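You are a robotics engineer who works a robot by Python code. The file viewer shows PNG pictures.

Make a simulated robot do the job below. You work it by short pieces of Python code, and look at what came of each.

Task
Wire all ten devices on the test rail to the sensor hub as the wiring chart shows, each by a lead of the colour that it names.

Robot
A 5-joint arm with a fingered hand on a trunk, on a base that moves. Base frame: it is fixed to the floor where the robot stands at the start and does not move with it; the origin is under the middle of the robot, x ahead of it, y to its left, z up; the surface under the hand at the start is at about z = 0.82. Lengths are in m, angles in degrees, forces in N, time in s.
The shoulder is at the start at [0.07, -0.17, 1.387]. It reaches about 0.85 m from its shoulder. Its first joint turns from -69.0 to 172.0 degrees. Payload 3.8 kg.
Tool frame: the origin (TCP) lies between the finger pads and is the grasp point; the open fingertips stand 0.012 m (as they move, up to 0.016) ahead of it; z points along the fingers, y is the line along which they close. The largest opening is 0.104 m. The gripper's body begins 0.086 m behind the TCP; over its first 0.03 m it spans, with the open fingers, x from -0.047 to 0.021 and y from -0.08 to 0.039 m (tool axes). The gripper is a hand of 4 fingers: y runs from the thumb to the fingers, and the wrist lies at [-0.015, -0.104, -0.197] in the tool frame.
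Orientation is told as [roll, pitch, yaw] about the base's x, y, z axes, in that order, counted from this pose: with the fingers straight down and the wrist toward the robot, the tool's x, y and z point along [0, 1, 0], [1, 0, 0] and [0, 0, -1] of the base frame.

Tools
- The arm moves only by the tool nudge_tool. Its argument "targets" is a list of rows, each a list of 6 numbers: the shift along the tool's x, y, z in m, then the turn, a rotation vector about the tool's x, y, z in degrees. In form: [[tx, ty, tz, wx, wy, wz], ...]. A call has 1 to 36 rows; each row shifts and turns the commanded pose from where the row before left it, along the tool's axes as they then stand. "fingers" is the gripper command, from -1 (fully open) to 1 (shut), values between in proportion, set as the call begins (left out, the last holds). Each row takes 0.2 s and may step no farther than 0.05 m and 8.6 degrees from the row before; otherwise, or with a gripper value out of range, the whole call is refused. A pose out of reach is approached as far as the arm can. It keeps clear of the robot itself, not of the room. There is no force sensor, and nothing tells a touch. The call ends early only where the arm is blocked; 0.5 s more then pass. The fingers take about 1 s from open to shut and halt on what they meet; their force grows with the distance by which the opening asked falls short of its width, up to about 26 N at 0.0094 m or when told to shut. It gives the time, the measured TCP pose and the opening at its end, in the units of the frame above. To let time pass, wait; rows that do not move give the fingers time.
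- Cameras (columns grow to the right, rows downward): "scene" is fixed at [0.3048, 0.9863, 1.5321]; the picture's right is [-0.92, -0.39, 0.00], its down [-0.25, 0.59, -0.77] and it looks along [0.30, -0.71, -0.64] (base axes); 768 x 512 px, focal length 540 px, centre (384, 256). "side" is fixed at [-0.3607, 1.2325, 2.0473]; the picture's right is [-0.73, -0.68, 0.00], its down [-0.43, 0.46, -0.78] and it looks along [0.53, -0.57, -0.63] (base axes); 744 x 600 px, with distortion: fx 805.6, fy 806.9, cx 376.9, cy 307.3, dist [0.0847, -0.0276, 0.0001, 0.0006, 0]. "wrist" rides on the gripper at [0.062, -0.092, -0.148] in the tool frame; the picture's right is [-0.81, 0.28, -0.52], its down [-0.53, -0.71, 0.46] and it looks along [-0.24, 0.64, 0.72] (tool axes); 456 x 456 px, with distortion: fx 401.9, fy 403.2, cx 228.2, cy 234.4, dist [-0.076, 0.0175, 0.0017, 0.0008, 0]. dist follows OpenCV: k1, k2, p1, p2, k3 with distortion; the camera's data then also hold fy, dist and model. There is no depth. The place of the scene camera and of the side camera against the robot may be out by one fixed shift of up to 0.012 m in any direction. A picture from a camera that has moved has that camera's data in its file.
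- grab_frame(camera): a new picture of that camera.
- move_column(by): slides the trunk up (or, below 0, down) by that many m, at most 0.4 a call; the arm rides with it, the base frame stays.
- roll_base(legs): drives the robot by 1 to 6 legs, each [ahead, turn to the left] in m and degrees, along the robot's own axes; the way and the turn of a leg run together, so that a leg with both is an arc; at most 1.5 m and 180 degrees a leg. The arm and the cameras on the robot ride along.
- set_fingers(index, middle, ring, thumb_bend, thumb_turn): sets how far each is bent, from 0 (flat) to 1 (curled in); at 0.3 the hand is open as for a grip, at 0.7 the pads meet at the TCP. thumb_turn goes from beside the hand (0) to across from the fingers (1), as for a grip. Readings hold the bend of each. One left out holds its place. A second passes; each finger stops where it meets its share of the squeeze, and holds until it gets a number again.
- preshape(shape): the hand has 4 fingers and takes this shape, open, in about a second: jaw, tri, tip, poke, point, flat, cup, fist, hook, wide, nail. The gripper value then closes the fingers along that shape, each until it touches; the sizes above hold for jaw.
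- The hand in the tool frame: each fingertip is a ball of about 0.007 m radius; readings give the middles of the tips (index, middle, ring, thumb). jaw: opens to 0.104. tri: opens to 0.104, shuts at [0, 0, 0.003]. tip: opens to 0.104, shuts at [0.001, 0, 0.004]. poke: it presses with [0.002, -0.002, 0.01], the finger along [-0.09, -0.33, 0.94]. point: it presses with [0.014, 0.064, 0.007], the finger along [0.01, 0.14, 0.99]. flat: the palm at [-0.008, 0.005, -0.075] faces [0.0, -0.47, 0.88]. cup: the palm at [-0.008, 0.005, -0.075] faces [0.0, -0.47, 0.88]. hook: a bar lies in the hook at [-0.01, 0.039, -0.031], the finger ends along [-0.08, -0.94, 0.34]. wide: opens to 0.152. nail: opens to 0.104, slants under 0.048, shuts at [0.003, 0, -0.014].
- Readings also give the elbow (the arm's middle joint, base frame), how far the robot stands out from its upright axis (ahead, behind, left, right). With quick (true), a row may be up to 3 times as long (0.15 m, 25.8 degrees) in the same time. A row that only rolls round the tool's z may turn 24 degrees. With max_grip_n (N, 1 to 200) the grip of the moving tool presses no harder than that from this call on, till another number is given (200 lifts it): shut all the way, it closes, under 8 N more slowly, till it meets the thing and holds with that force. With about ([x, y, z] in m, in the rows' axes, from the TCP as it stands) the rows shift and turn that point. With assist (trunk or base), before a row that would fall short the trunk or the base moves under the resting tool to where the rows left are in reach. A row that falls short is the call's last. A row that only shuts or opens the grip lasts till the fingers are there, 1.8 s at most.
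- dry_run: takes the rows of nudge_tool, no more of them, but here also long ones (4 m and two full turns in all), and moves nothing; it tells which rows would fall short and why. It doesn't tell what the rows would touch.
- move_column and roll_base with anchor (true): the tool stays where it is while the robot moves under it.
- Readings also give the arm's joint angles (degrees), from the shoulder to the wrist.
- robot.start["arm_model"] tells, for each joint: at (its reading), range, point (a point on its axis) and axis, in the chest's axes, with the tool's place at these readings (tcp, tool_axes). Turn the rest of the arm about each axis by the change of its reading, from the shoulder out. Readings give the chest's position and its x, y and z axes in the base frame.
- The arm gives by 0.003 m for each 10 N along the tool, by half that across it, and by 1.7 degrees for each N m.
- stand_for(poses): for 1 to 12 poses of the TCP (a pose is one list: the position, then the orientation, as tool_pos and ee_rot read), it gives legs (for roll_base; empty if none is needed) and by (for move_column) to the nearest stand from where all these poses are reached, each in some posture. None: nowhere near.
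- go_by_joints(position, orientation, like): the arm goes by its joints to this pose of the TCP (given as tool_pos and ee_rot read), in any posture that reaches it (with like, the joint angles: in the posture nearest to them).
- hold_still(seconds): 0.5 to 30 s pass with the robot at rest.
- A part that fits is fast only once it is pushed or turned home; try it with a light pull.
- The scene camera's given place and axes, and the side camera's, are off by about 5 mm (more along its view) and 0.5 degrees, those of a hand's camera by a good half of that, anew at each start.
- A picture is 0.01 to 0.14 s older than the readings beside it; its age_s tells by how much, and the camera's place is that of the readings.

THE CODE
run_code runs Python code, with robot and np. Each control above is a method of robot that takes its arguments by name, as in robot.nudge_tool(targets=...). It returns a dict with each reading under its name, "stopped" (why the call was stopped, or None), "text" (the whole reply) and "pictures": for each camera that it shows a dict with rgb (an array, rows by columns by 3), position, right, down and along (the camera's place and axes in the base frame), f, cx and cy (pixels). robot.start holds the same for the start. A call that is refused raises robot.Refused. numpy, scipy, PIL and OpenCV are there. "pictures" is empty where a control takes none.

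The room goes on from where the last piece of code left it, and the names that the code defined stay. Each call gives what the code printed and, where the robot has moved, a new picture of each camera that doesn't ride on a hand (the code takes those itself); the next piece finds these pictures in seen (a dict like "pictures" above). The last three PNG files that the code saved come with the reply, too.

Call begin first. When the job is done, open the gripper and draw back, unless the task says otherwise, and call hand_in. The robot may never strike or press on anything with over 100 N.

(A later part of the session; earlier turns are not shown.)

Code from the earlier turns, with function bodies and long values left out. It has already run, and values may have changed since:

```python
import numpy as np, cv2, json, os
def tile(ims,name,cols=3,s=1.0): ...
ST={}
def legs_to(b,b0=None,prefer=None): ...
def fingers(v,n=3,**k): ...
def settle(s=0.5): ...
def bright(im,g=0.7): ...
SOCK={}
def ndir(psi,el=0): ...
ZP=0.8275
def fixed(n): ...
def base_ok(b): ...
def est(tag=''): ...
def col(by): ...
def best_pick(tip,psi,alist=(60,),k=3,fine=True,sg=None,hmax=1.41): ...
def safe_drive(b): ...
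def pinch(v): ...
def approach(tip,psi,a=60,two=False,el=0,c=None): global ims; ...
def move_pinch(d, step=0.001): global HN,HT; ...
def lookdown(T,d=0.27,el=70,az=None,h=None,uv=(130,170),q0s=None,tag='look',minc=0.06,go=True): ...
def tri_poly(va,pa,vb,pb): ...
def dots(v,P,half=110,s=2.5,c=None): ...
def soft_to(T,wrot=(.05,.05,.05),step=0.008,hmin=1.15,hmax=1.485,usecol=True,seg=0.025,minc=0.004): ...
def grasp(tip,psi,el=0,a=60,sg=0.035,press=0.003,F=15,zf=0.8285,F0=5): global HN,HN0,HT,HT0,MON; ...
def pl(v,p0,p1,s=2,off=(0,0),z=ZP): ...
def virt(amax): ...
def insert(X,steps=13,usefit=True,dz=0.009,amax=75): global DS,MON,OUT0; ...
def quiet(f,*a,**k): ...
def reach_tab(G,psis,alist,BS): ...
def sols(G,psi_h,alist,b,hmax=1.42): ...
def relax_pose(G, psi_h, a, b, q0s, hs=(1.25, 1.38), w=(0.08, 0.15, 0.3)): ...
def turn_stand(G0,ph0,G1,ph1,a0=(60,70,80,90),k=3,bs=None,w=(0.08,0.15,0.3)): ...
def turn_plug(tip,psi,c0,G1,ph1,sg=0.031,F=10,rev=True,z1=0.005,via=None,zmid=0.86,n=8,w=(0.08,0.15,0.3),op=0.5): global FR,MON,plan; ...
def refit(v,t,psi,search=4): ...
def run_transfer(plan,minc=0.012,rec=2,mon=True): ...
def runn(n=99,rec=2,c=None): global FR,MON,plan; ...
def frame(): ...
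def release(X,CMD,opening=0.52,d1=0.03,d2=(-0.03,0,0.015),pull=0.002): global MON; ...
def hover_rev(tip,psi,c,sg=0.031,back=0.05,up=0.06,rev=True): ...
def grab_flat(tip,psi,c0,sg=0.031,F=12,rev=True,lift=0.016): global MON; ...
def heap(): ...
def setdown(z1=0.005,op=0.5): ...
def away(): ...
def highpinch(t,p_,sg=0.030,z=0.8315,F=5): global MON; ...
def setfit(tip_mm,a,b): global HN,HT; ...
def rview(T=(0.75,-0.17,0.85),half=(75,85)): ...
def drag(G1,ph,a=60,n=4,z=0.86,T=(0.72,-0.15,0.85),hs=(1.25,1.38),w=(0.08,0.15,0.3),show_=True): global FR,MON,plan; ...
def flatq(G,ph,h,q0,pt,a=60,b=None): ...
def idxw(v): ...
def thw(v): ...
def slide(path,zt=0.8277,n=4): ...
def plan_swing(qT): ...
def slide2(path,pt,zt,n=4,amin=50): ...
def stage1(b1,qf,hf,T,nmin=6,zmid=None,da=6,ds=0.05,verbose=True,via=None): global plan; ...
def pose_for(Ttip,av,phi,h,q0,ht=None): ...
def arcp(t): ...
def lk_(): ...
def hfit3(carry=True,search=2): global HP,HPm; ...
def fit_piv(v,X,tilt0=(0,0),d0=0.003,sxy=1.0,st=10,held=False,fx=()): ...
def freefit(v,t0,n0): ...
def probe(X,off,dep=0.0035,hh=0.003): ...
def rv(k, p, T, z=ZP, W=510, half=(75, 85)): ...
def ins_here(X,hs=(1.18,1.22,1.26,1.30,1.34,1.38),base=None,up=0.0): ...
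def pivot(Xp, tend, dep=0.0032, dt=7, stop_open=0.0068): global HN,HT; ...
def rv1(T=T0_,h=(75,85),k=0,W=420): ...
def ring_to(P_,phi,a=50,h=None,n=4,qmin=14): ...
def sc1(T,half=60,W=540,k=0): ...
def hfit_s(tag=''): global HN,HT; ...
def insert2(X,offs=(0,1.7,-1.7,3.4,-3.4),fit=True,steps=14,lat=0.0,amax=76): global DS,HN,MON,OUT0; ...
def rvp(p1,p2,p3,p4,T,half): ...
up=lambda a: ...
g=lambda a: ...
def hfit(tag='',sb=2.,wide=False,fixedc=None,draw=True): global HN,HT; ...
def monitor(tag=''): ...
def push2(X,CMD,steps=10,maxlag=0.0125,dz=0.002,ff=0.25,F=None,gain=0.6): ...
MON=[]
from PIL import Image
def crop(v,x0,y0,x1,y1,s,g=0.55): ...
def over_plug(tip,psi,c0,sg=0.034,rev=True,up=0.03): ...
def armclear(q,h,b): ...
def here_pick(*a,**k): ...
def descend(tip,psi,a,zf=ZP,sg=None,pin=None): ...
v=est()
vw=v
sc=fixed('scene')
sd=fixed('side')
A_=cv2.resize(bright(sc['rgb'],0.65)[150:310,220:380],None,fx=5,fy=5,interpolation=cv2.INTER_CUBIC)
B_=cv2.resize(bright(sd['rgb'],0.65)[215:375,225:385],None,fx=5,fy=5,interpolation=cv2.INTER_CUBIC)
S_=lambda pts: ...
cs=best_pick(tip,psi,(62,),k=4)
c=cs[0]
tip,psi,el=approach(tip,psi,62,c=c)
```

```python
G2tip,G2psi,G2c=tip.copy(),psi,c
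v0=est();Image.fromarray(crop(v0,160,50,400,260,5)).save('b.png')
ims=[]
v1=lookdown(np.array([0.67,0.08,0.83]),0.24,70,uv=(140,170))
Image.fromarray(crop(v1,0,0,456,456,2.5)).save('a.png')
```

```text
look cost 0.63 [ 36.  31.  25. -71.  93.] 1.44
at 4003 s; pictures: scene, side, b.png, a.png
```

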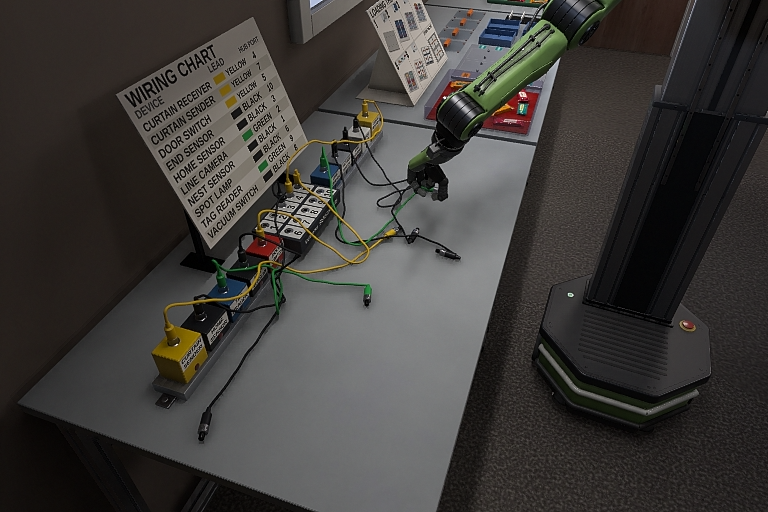

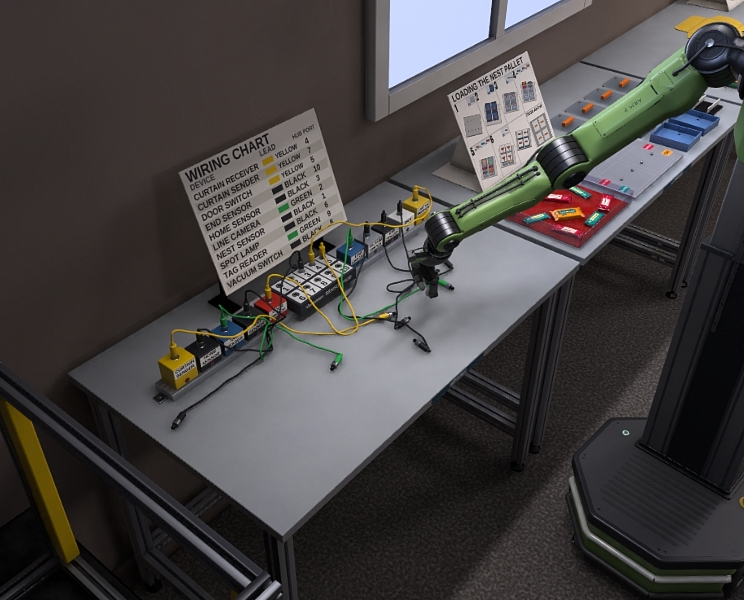

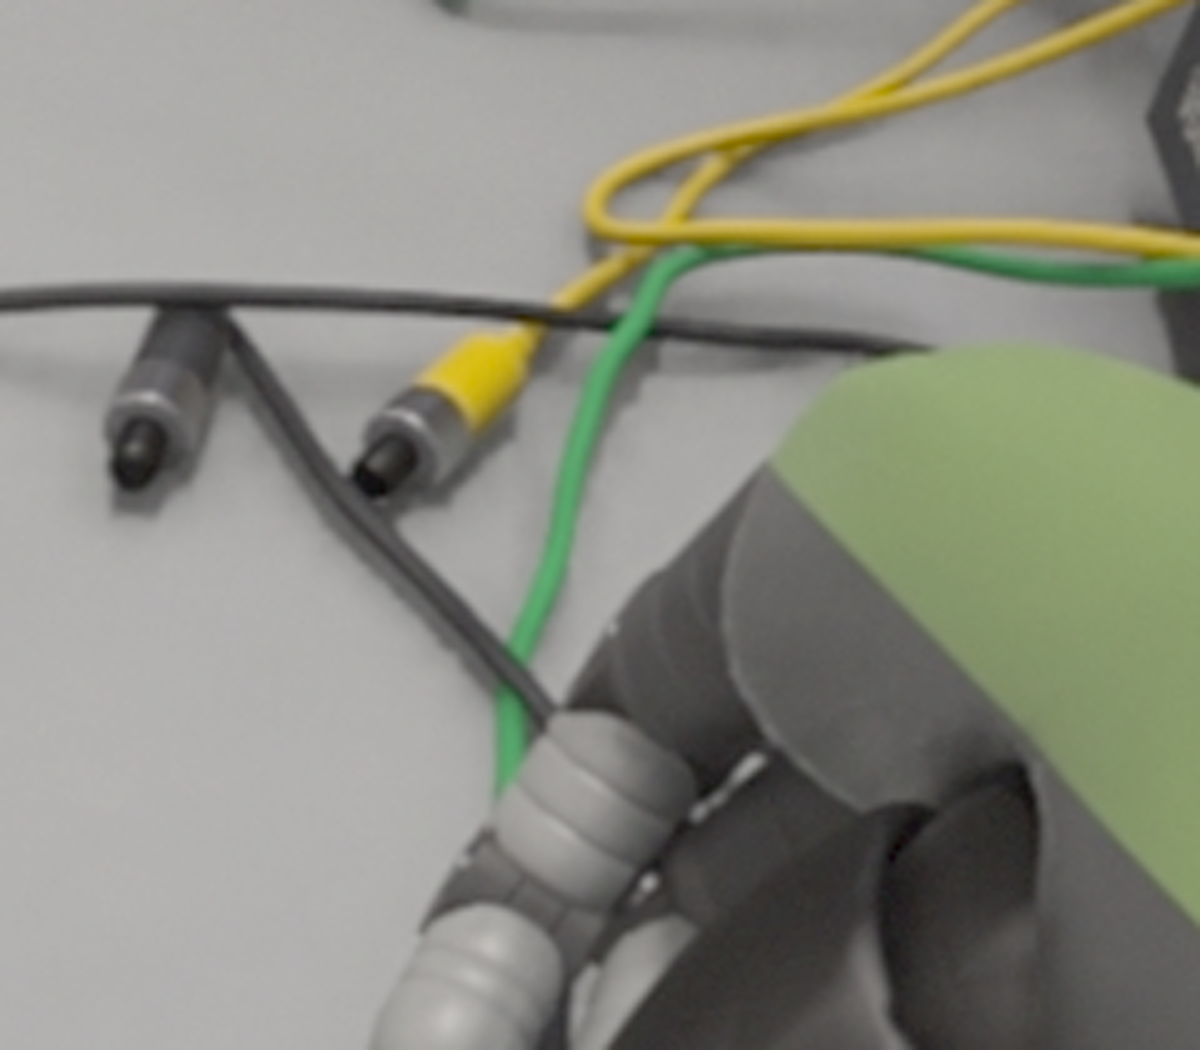

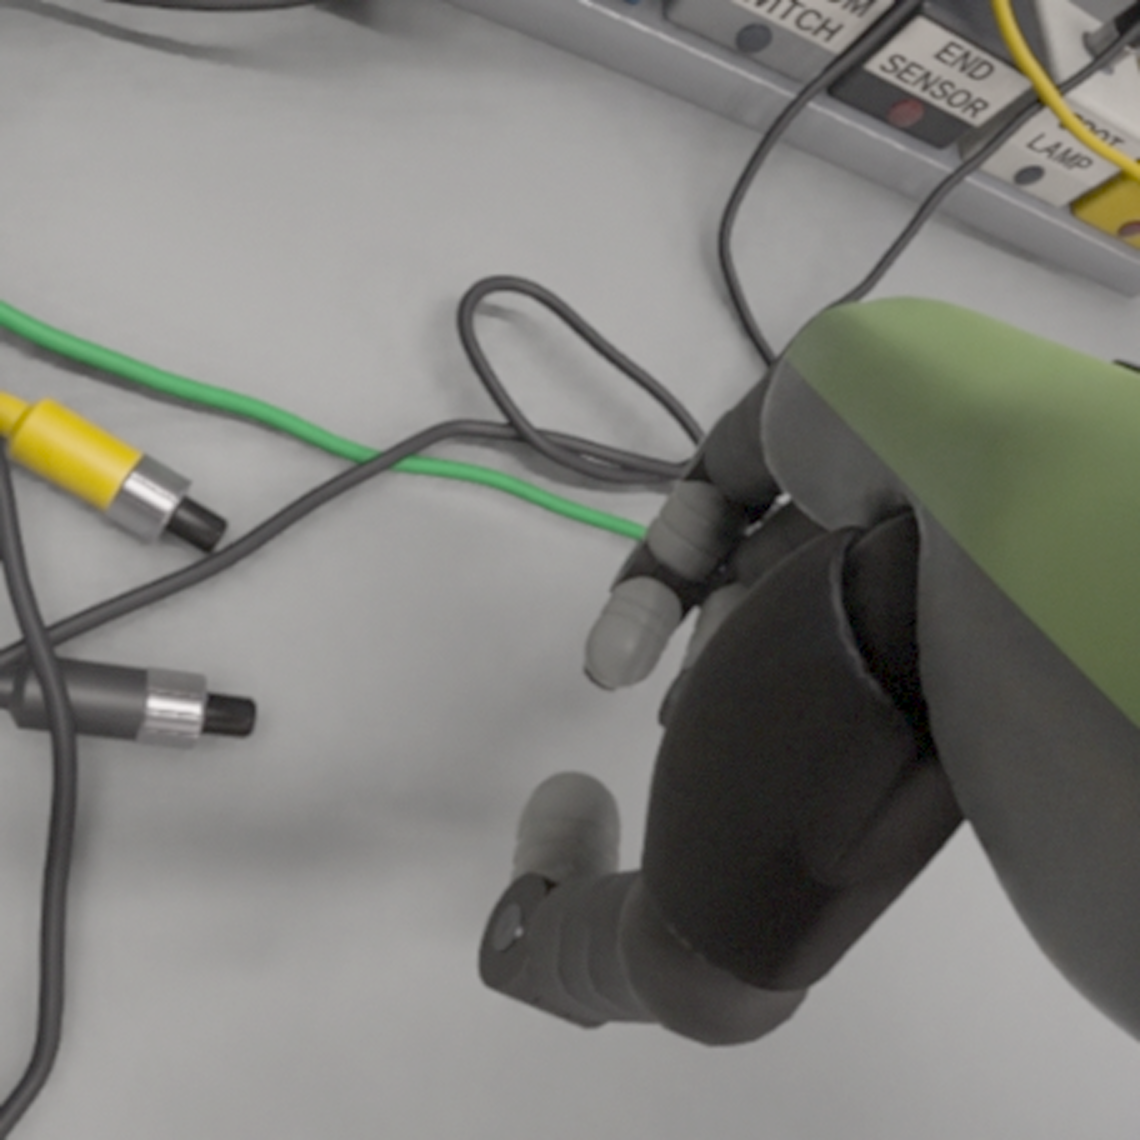

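```python
v2=lookdown(np.array([0.70,-0.04,0.83]),0.27,75,uv=(120,150))
Image.fromarray(crop(v2,0,0,380,380,3)).save('a.png')
```

```text
look cost 0.37 [ 49.  42.  25. -75. -85.] 1.33
at 4012 s; pictures: scene, side, a.png
```

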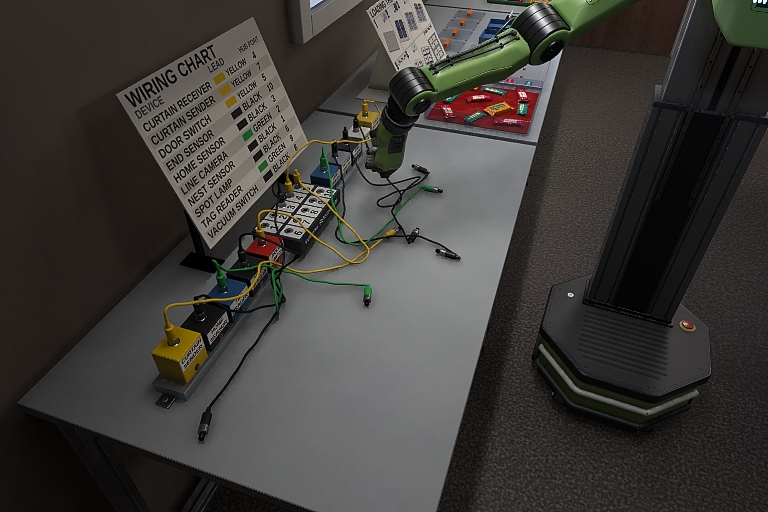

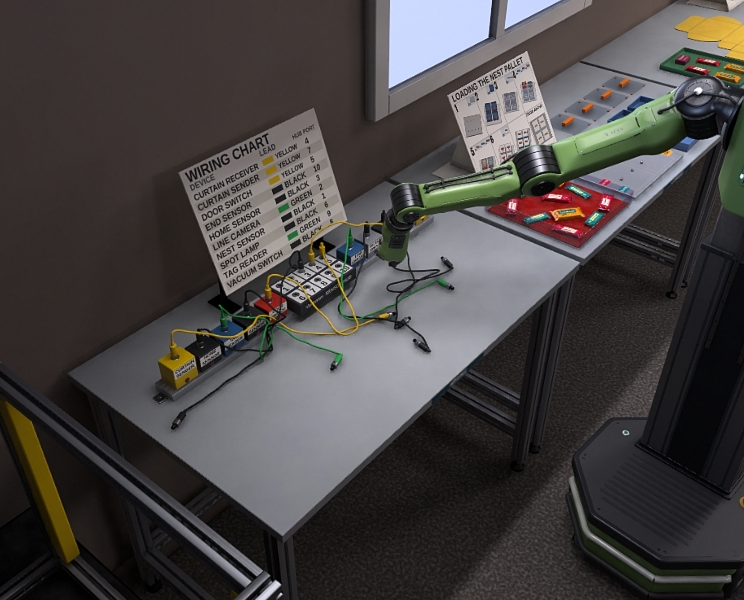

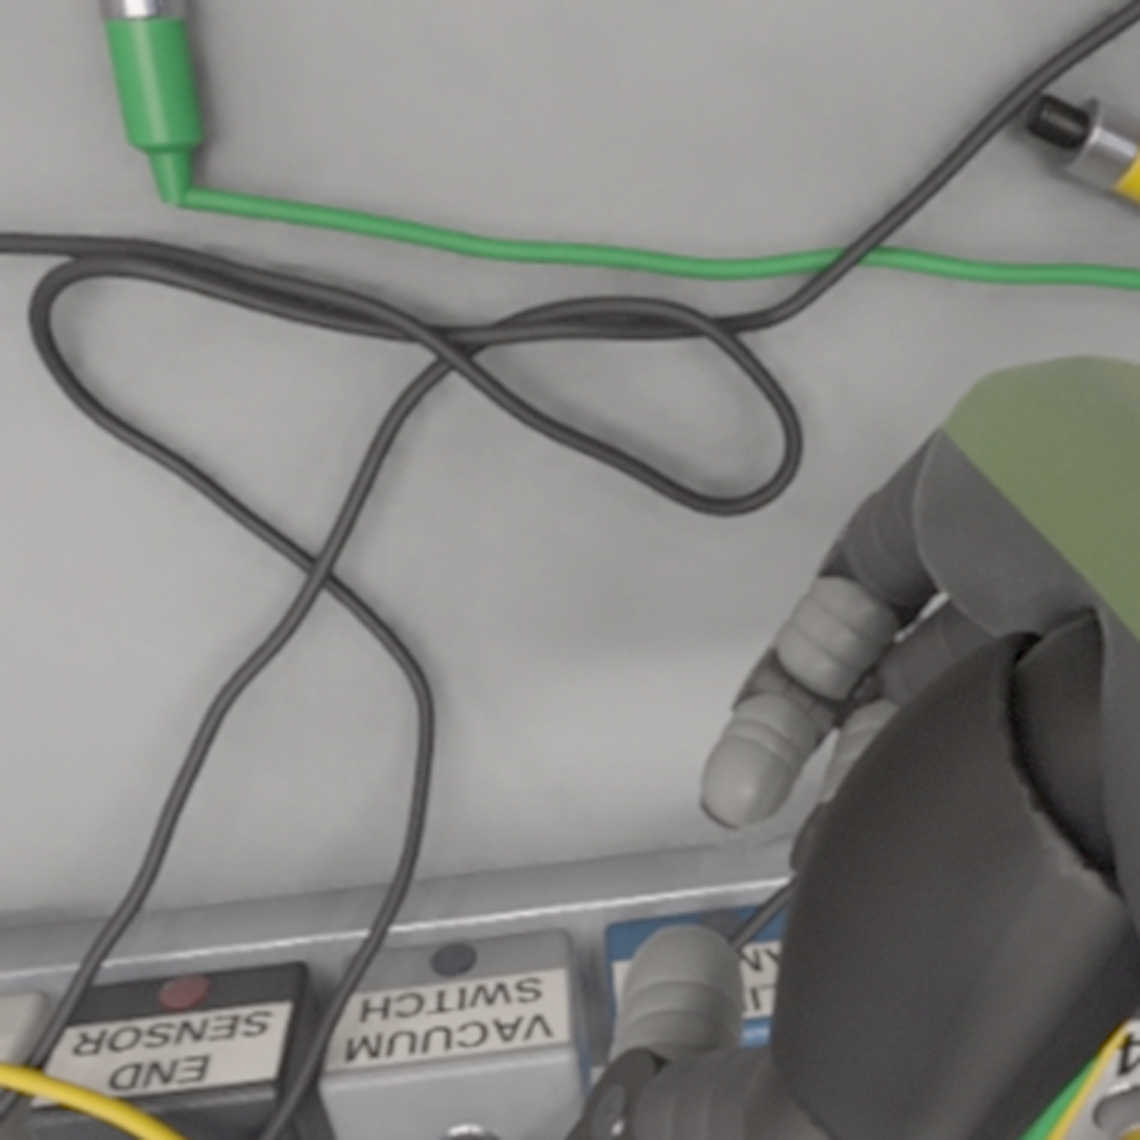

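```python
Image.fromarray(crop(v2,100,75,280,145,8,0.45)).save('a.png')
v3=lookdown(np.array([0.685,0.0,0.83]),0.17,50,uv=(150,150),az=20)
Image.fromarray(crop(v3,0,0,380,380,3,0.5)).save('b.png')
```

```text
look cost 1.14 [ -1.  51.  71. -51. -10.] 1.33
at 4017 s; pictures: scene, side, a.png, b.png
```

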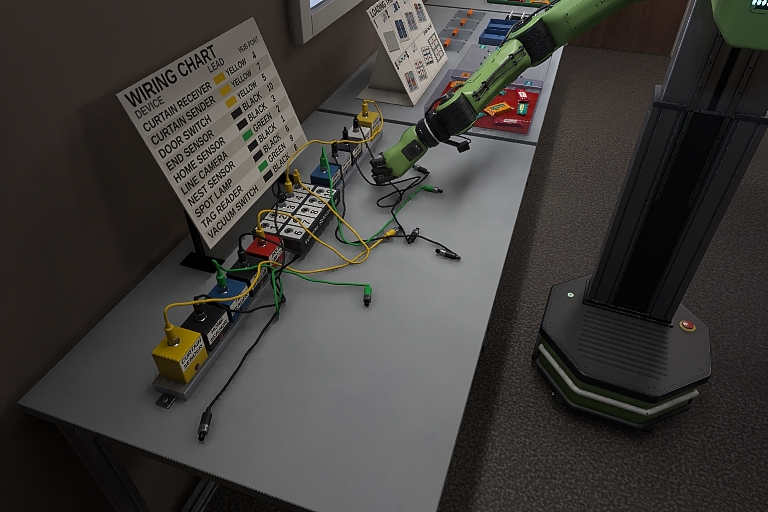

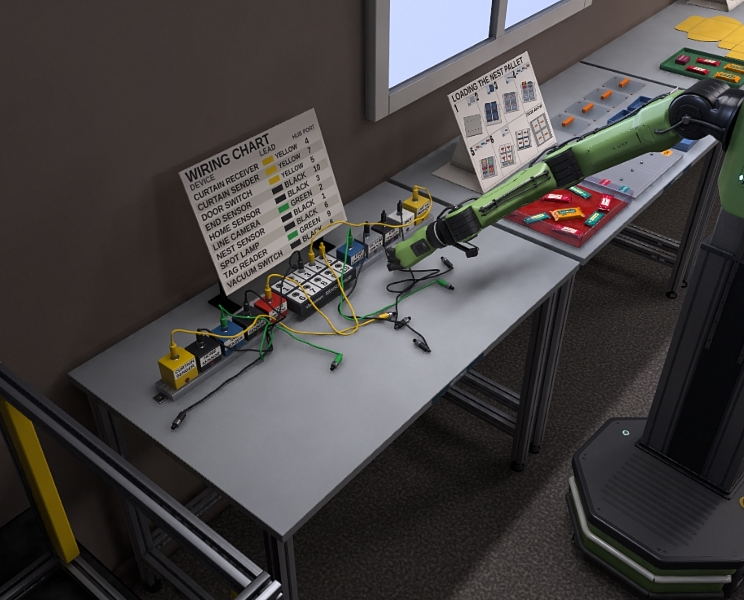

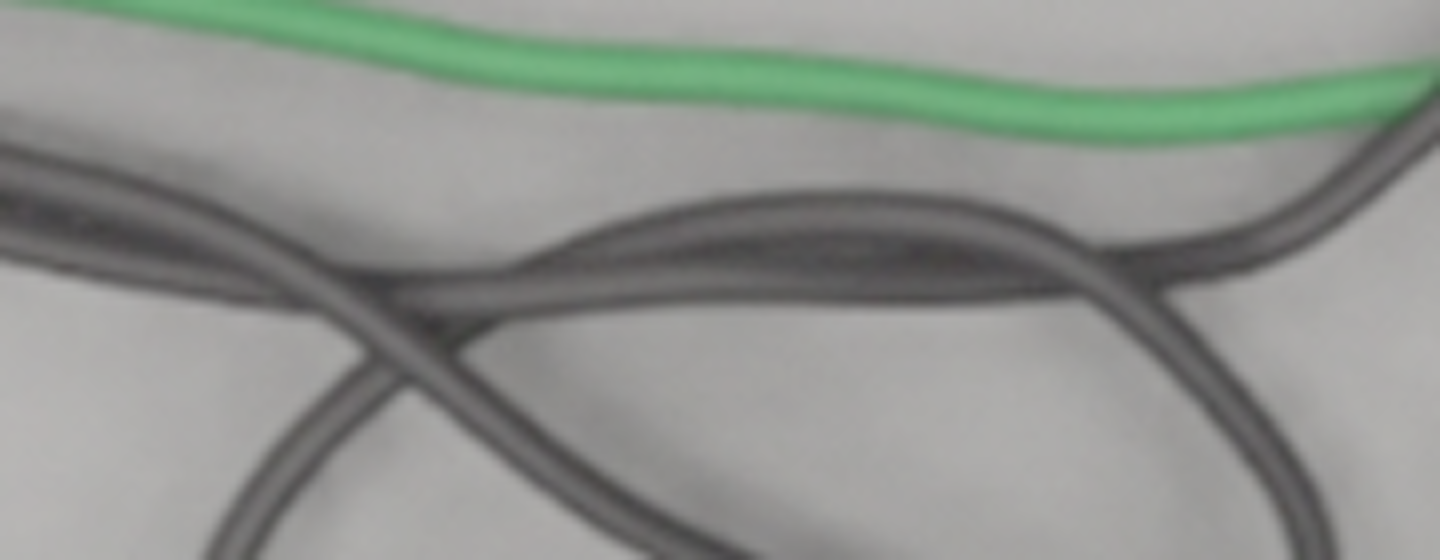

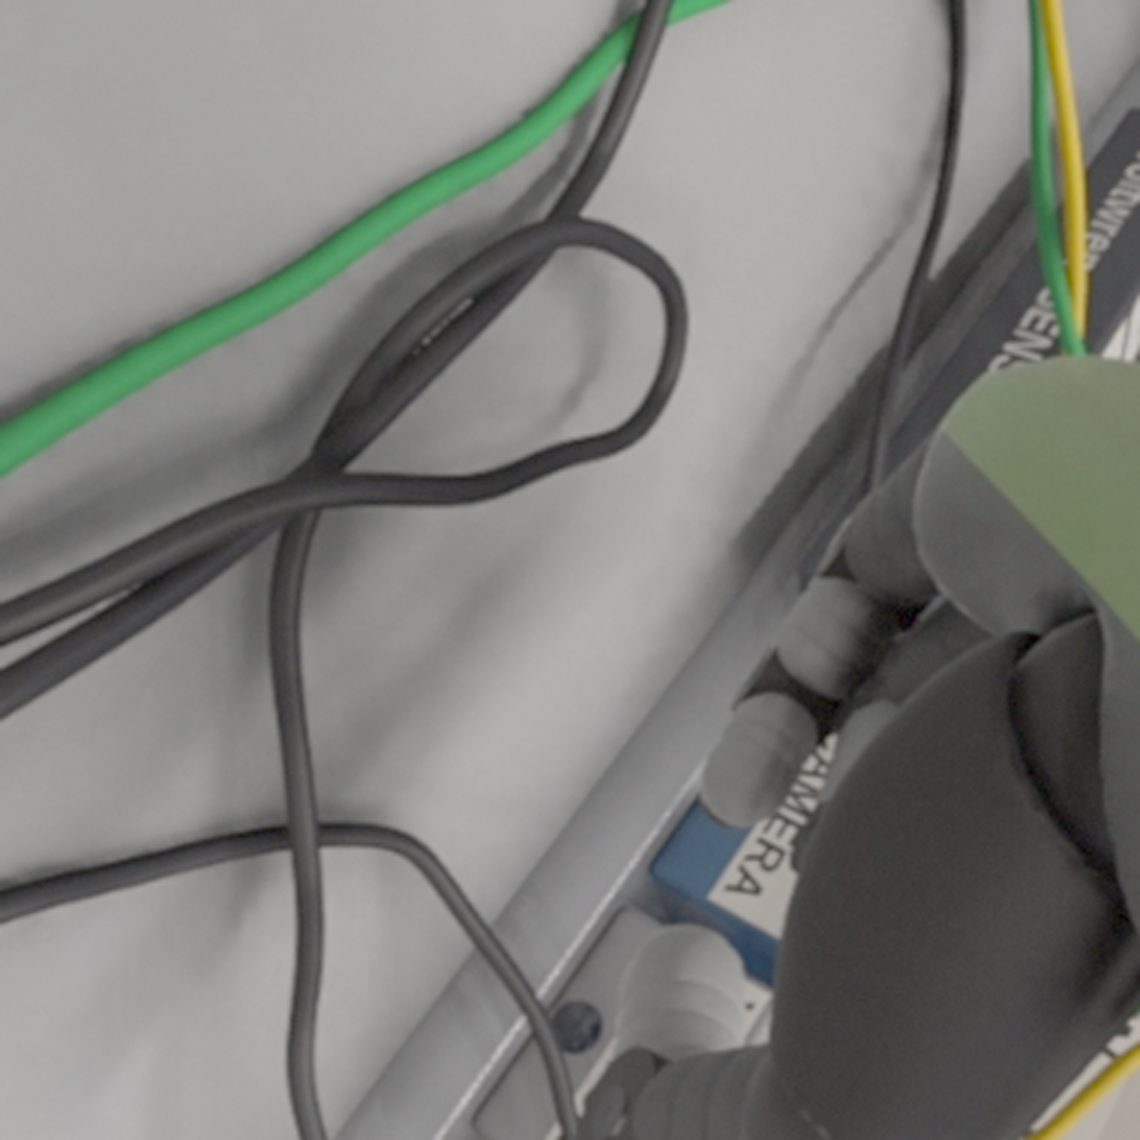

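```python
tip,psi=pl(v1,(254,717),(5,692),2.5);print(tip,psi)
G0=tip-0.018*ndir(psi);G0[2]=0.8285
for ph1 in (0,-20):
    ts=turn_stand(G0,psi-180,np.array([0.52,0.03,0.8285]),ph1,a0=(70,80,90),k=4)
```

```text
[0.5996 0.0907 0.8275] 271.4496291386303
0.76 [ 0.0514 -0.4102 90.0172] 80 1.25 [ 20.  37.  71. -79.  83.] -> 1.31 [  39.   25.   37. -109.  161.] er [2. 0. 0.] 0.0000
0.69 [  0.0514  -0.4102 100.0172] 70 1.38 [  7.  40.  51. -46. 104.] -> 1.32 [  34.   32.   33. -109.  166.] er [-5.  3.  1.] 0.0000
0.69 [ 0.0514 -0.3102 90.0172] 80 1.36 [  1.  37.  72. -64.  94.] -> 1.42 [ 28.  24.  28. -95. 164.] er [-3. -1.  0.] 0.0000
0.69 [ 0.0514 -0.4102 90.0172] 70 1.29 [ 14.  37.  70. -65.  93.] -> 1.32 [  33.   25.   47. -109.  166.] er [6. 6. 1.] 0.0000
0.41 [ 0.0513 -0.1102 60.0172] 80 1.25 [ -2.  30. 111. -83.  70.] -> 1.41 [  11.   14.   68. -109.  166.] er [5. 4. 0.] 0.0000
0.33 [ 0.0513 -0.1102 70.0172] 80 1.33 [-15.  37. 100. -68.  87.] -> 1.43 [  20.   18.   40. -109.  166.] er [-13.   3.   1.] 0.0002
0.29 [ 0.0513 -0.2102 70.0172] 80 1.23 [  5.  32. 104. -88.  75.] -> 1.4 [  31.   15.   36. -109.  166.] er [-6.  6.  2.] 0.0001
0.26 [ 0.0513 -0.1102 70.0172] 90 1.3 [ -9.  37. 104. -83.  78.] -> 1.43 [  26.   18.   28. -106.  164.] er [-16.  -4.   1.] 0.0001
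at 4017 s; pictures: none, as the robot has not moved
```

```python
ts=turn_stand(G0,psi-180,np.array([0.52,0.03,0.8285]),0,a0=(80,),k=1);c0=ts[0][1]
safe_drive(c0['base'])
fingers(0.55,3)
v,tip,psi=hover_rev(tip,psi,c0,sg=0.018,back=0.045)
```

```text
0.76 [ 0.0514 -0.4102 90.0172] 80 1.25 [ 20.  37.  71. -79.  83.] -> 1.31 [  39.   25.   37. -109.  161.] er [2. 0. 0.] 0.0000
plug [0.5991 0.0906 0.8275] 270.2969059799873 0.23414672895634273
at 4024 s; pictures: scene, side, a.png
```

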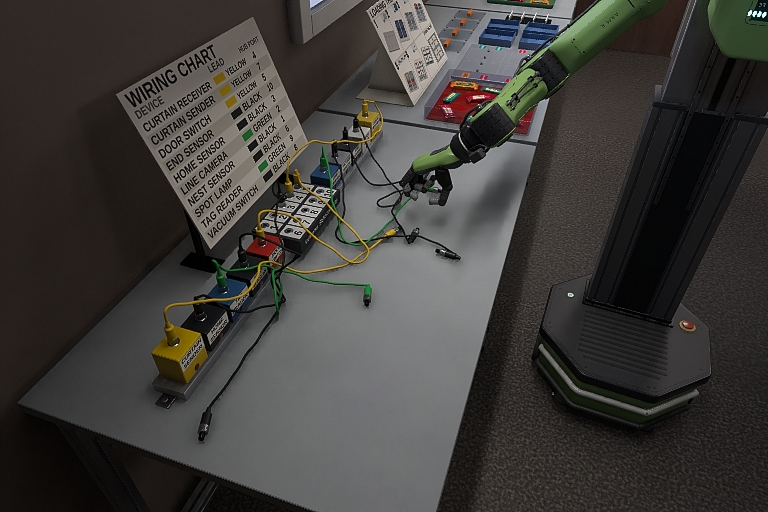

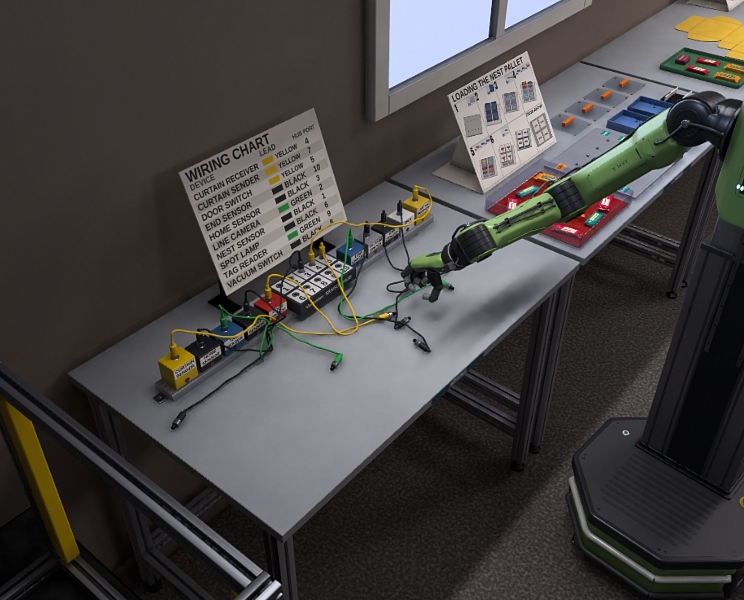

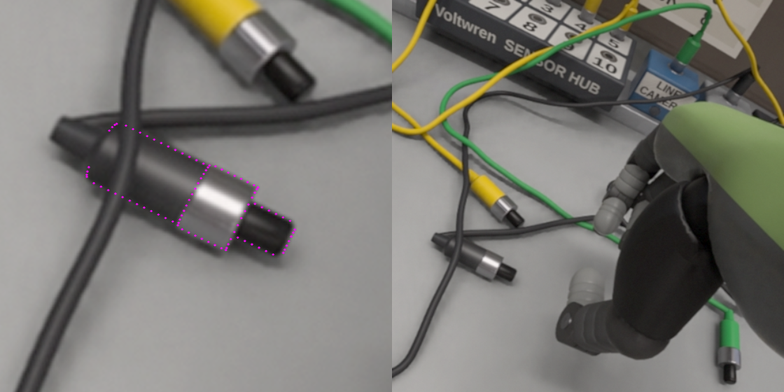

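```python
def lowpinch(t,p_,sg=0.030,z=0.8305,F=5,lift=0.006):
    global MON
    v=est();G=np.array(t)-sg*ndir(p_);e=G-pinch(v);move_pinch([e[0],e[1],0],0.002);settle();v=est()
    col(z-pinch(v)[2]);settle();v=est();print('tips z',[round((v['Pm']+v['Rm']@v['tips'][i])[2],4) for i in (0,3)],'err',np.round((G-pinch(v))*1000,1));MON=[cv2.resize(dots(v,pinch(v)),(400,400))]
    fingers(1.0,7,max_grip_n=F);settle();v=est();MON.append(cv2.resize(dots(v,pinch(v)),(400,400)));print('open',ST['r']['opening'])
    col(lift);settle();v=est();MON.append(cv2.resize(dots(v,pinch(v)),(400,400)));print('open',ST['r']['opening']);tile(MON,'b.png',3);return v
a_=over_plug(tip,psi,c0,0.018)
v=lowpinch(tip,psi,sg=0.018,z=0.830)
```

```text
start [ 20.  37.  73. -80.  84.] 1.241 [ 0.  -0.3  0. ]
tips z [np.float64(0.8345), np.float64(0.8351)] err [-1.1 -0.2 -7.3]
open 0.0094
open 0.0086
at 4034 s; pictures: scene, side, b.png
```

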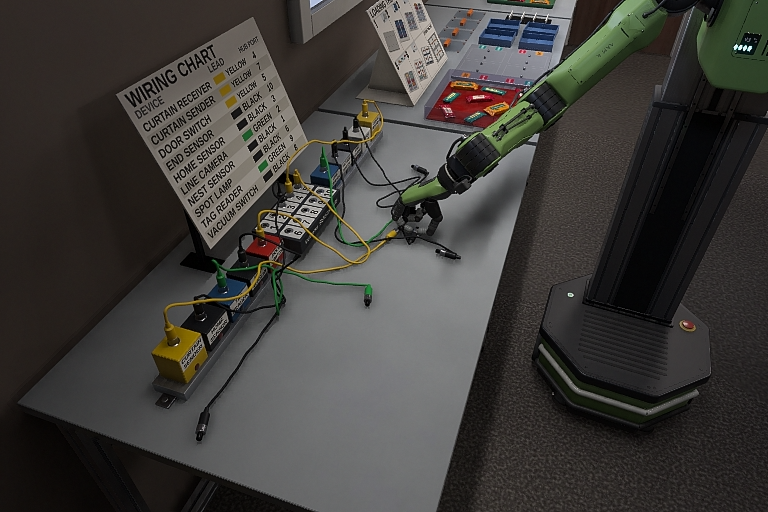

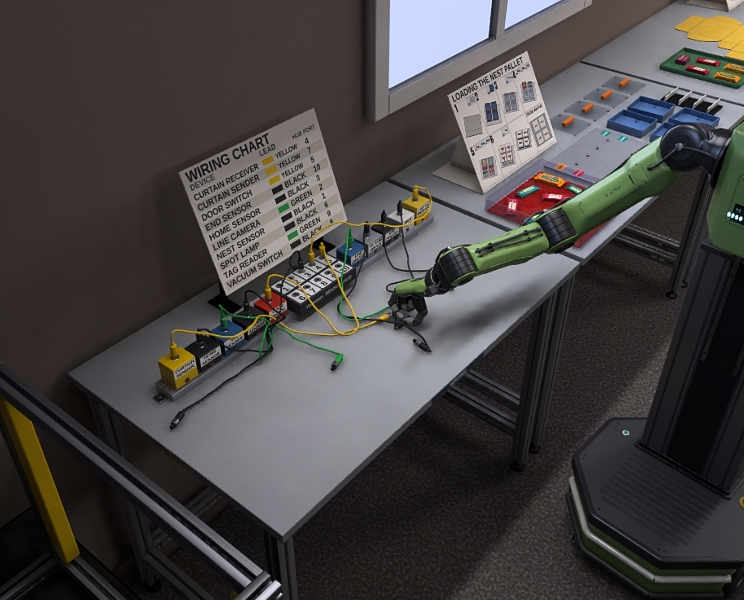

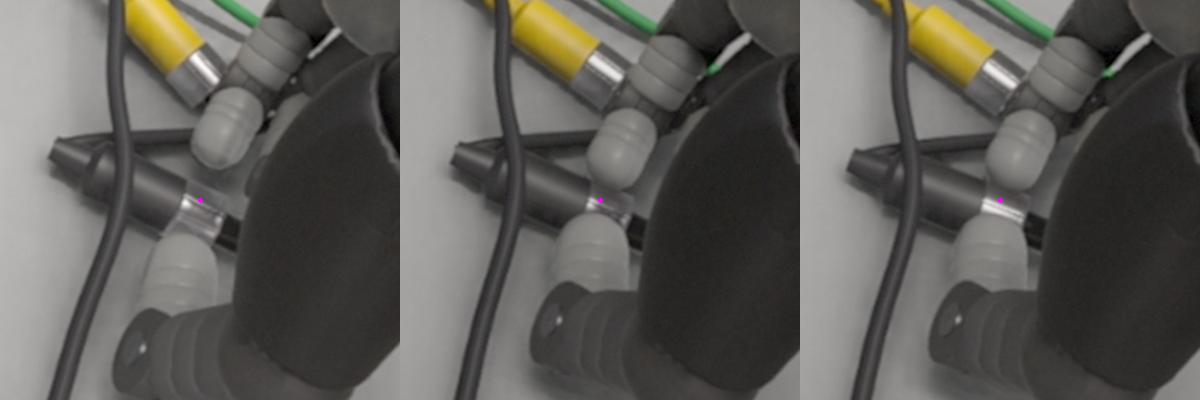

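```python
fingers(1.0,2,max_grip_n=10);v=est();print(pinch(v),ST['r']['opening'])
G=pinch(v);v=soft_to([G[0]-0.02,G[1]-0.075,max(G[2],0.838)],wrot=(.15,.15,.15),usecol=False,minc=-0.002)
print(pinch(v),ST['r']['opening'])
tile([cv2.resize(bright(v['rgb'],0.6),(600,600))]+rview((0.62,0.08,0.84),(50,60)),'b.png',3,0.85)
```

```text
[0.5985 0.1105 0.8369] 0.0081
[0.5782 0.0358 0.8373] 0.0081
at 4039 s; pictures: scene, side, b.png
```

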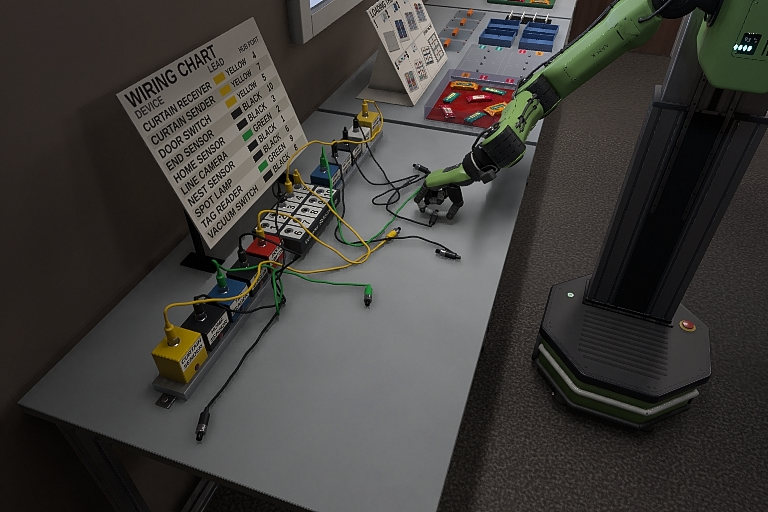

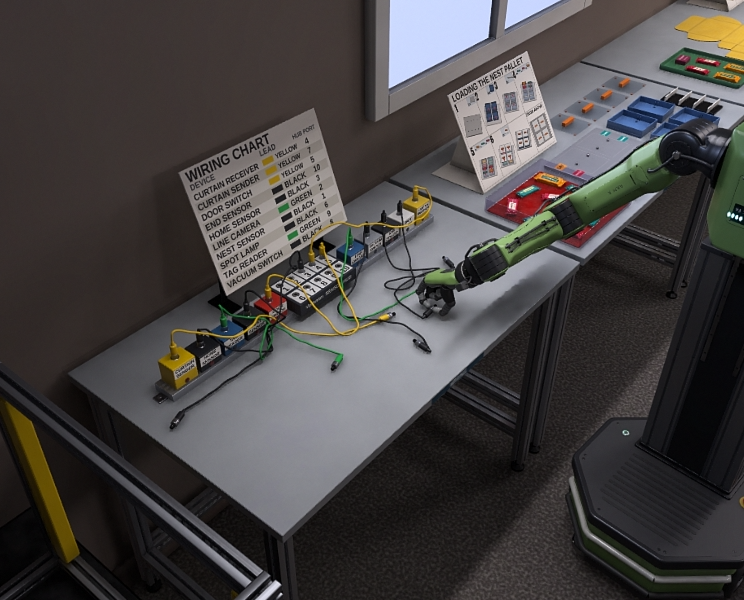

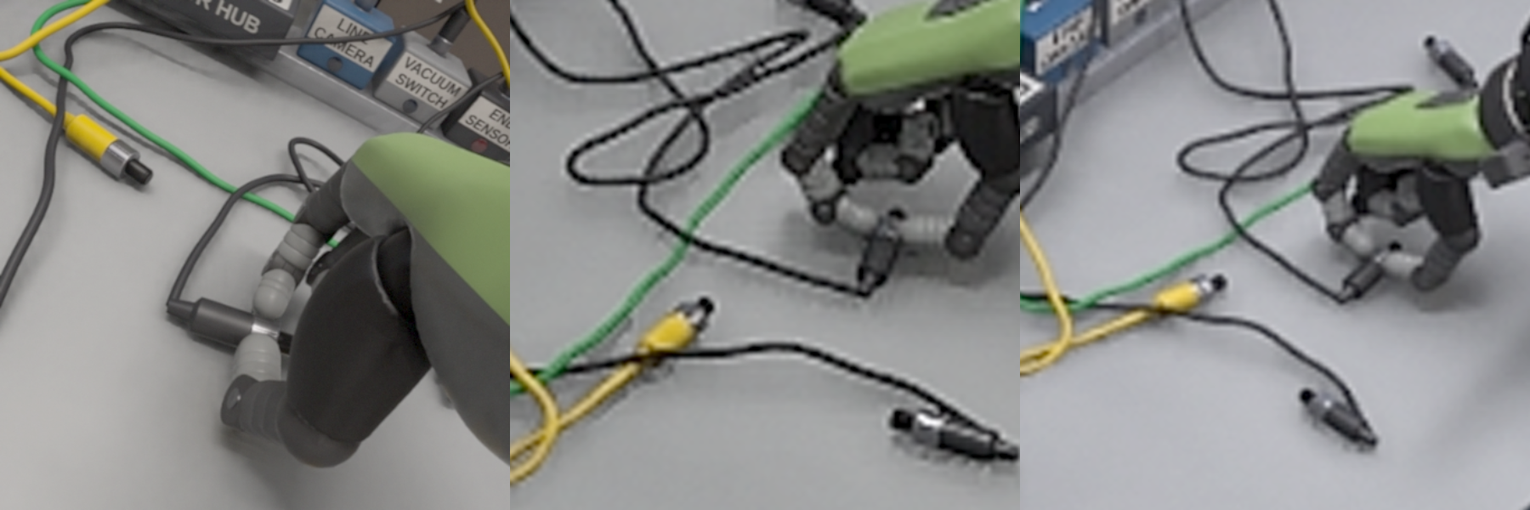

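```python
col(0.012)
v=drag([0.505,0.02],-3,a=80,n=6,z=0.848,T=(0.62,0.03,0.84),hs=(1.3,),show_=False)
print(armclear(ST['q'],ST['h']-0.02,ST['base']))
setdown()
v=est();Image.fromarray(crop(v,0,0,456,456,2)).save('a.png')
```

```text
[  38.   24.   35. -109.  165.] 1.324 [ 1. -0.  0.] 0.0
open 0.0076 [0.505 0.021 0.845]
0.134679731291448
at 4063 s; pictures: scene, side, a.png
```

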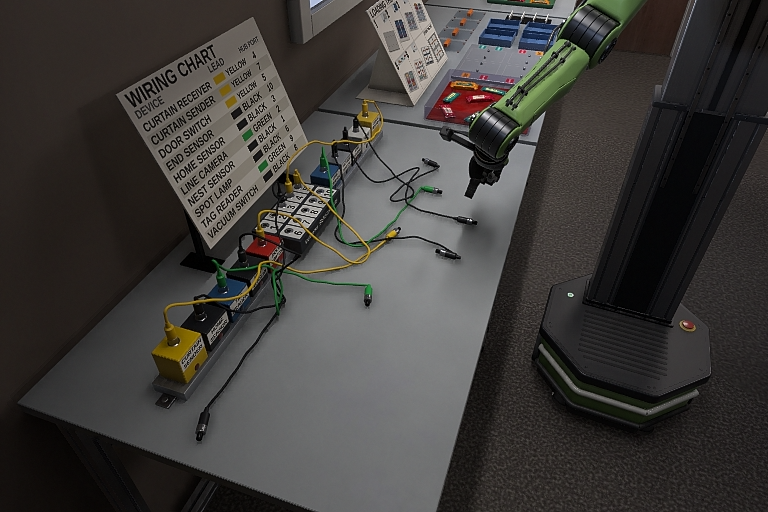

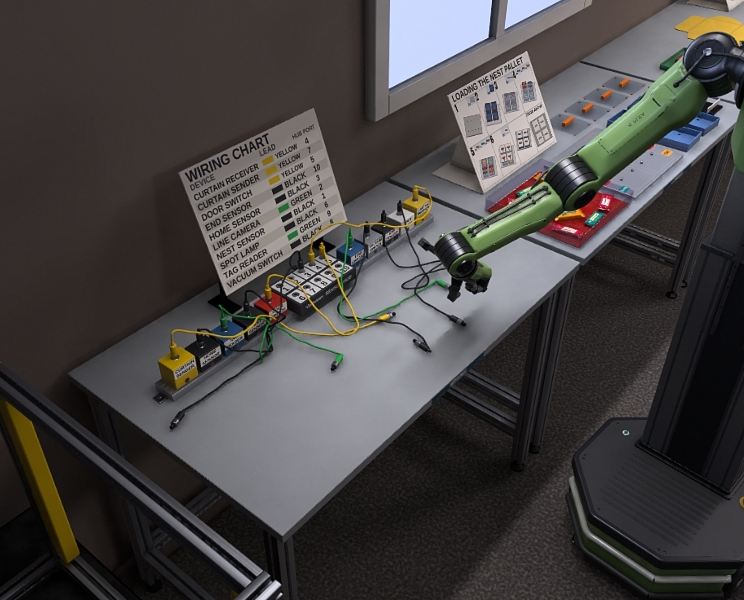

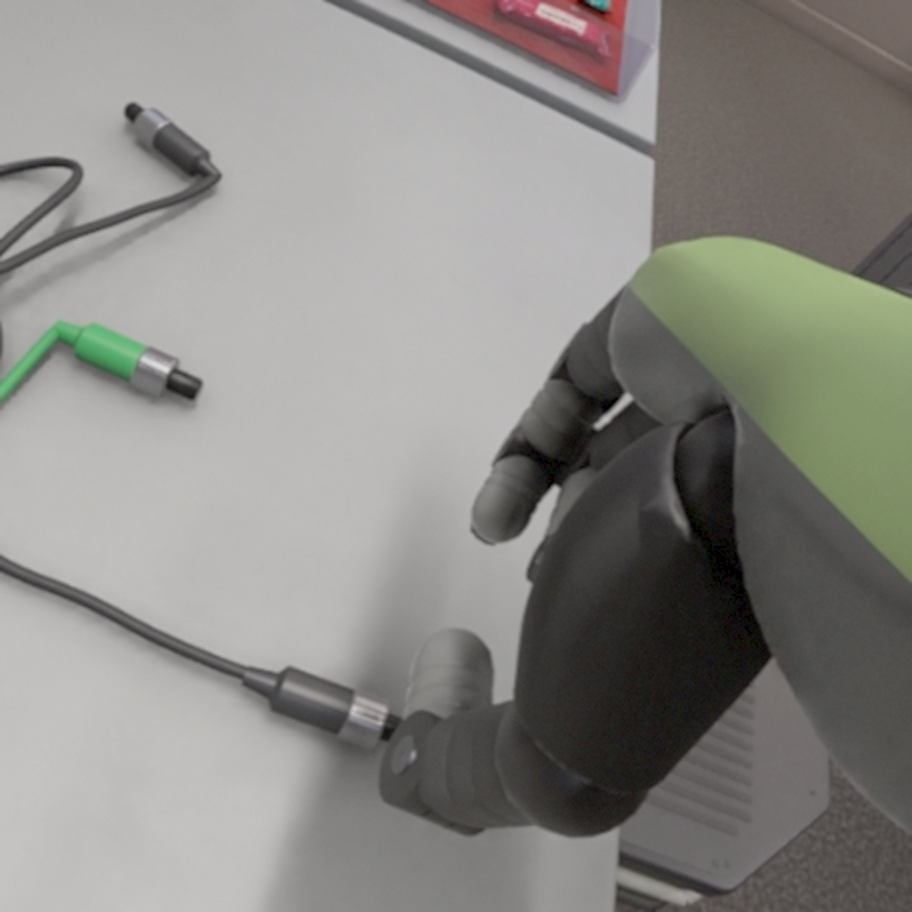

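```python
a1,p1=pl(v,(392,727),(248,678),2);tip=a1+0.006*ndir(p1);psi=p1;print(tip,psi)
cs=best_pick(tip,psi,(60,),k=5)
c=cs[0];print(armclear(c['q'],c['h'],c['base']),legs_to(c['base']))
col(min(0.06,1.485-ST['h']))
tip,psi,el=approach(tip,psi,60,c=c)
```

```text
[0.4867 0.0203 0.8275] 183.3285498904893
{'tot': np.float64(0.921), 'score': np.float64(0.921), 'base': array([ 0.051, -0.411, 90.017]), 'h': np.float64(1.141), 'q': array([-45.291, 100.034,  79.532,  36.576, 117.529]), 'sl': np.float64(13.656), 'a': np.int64(60)}
{'tot': np.float64(0.843), 'score': np.float64(0.97), 'base': array([  0.08,  -0.5 , 110.  ]), 'h': np.float64(1.21), 'q': array([-46.414,  83.127,  61.764,  40.432, 114.951]), 'sl': np.float64(-19.524), 'a': np.int64(60)}
{'tot': np.float64(0.833), 'score': np.float64(1.0), 'base': array([  0.08,  -0.5 , 120.  ]), 'h': np.float64(1.261), 'q': array([-45.703,  70.67 ,  47.267,  47.999, 109.64 ]), 'sl': np.float64(-9.645), 'a': np.int64(60)}
{'tot': np.float64(0.83), 'score': np.float64(0.96), 'base': array([  0.051,  -0.511, 110.017]), 'h': np.float64(1.18), 'q': array([-45.21 ,  85.238,  54.238,  47.842, 117.279]), 'sl': np.float64(-33.996), 'a': np.int64(60)}
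{'tot': np.float64(0.826), 'score': np.float64(0.971), 'base': array([  0.051,  -0.461, 120.017]), 'h': np.float64(1.271), 'q': array([-46.07 ,  67.034,  40.729,  54.658, 106.   ]), 'sl': np.float64(-9.11), 'a': np.int64(60)}
0.10695461708840652 [[0, 0.0]]
plug [0.4862 0.021  0.8275] 181.93259684064145 0.28139135950932753
at 4079 s; pictures: scene, side, a.png
```

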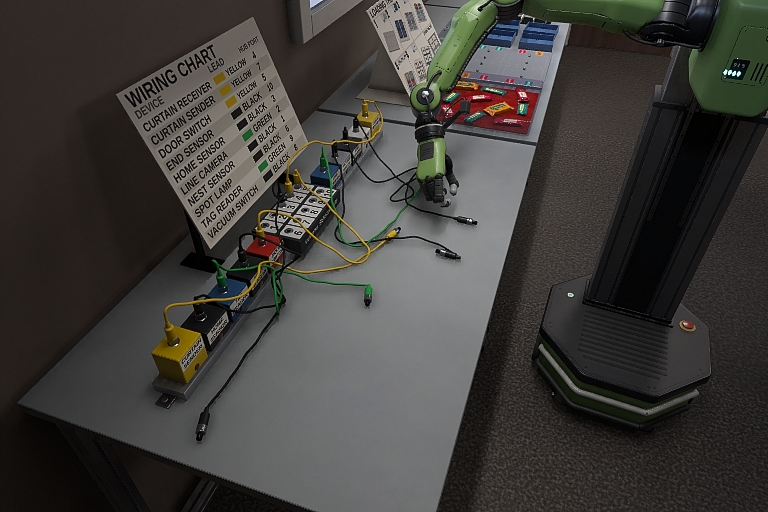

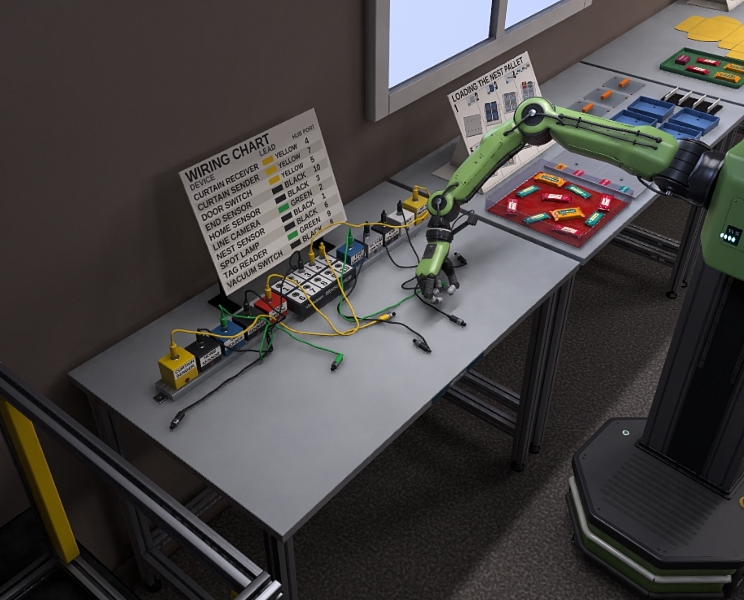

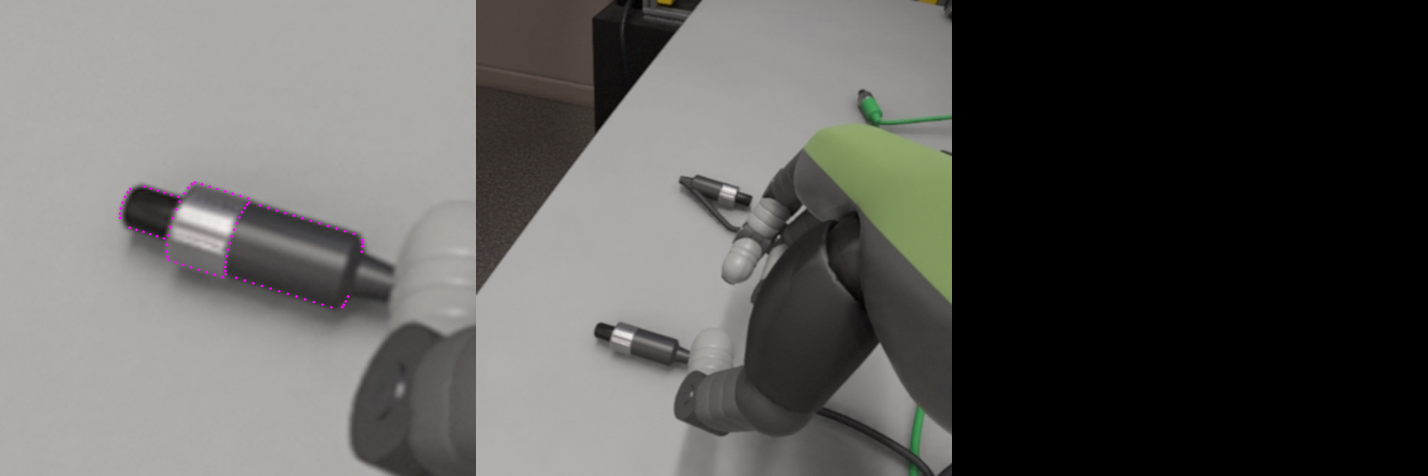

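```python
v=grasp(tip,psi,0,a=60,sg=0.034,F=20)
X=SOCK[10];col(0.04)
for b in ((0.051,-0.2,50),(0.051,-0.1,45),(0.051,0.0,40),(0.051,0.1,35),(0.051,0.2,30)):
    print(b,base_ok(b),end=' ');CI=ins_here(X,(1.245,),b)[0]
```

```text
pre err [ 0.0129 -0.2043  0.9883] [-0.0409 -0.1336  0.0839]
down [-0.9903  0.83    0.3716] [[0.0018, 0.0197, -0.0125], [-0.0091, -0.0049, -0.0467], [-0.025, -0.0067, -0.0554], [0.0023, -0.0211, -0.0146]]
pressed z [np.float64(0.8269), np.float64(0.828)]
shut open 0.0107 tip [32.4  1.1  1.3] ab [61.2  3. ] grip s 32.9 out 0.0 side 0.6 s 0.285
lift open 0.0107 tip [31.8  1.7  1.8] ab [61.   3.1] grip s 33.0 out 0.1 side 0.6 s 0.285
firm open 0.0087 tip [32.1  0.9  1.5] ab [61.2  3. ] grip s 33.3 out -0.1 side 0.7 s 0.284
(0.051, -0.2, 50) True h 1.25 [ 37.  18.  60. -34. -59.] phi -9 res 0.0 cond [0.55 0.08] arm clear 0.114
(0.051, -0.1, 45) True h 1.25 [ 29.  20.  73. -39. -55.] phi -15 res 0.0 cond [0.45 0.09] arm clear 0.091
(0.051, 0.0, 40) True h 1.25 [ 23.  23.  80. -42. -50.] phi -22 res 0.0 cond [0.41 0.09] arm clear 0.081
(0.051, 0.1, 35) True h 1.25 [ 20.  27.  84. -43. -46.] phi -29 res 0.0 cond [0.4 0.1] arm clear 0.081
(0.051, 0.2, 30) True h 1.25 [ 18.  31.  84. -43. -42.] phi -37 res 0.0 cond [0.41 0.1 ] arm clear 0.088
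at 4091 s; pictures: scene, side, b.png
```

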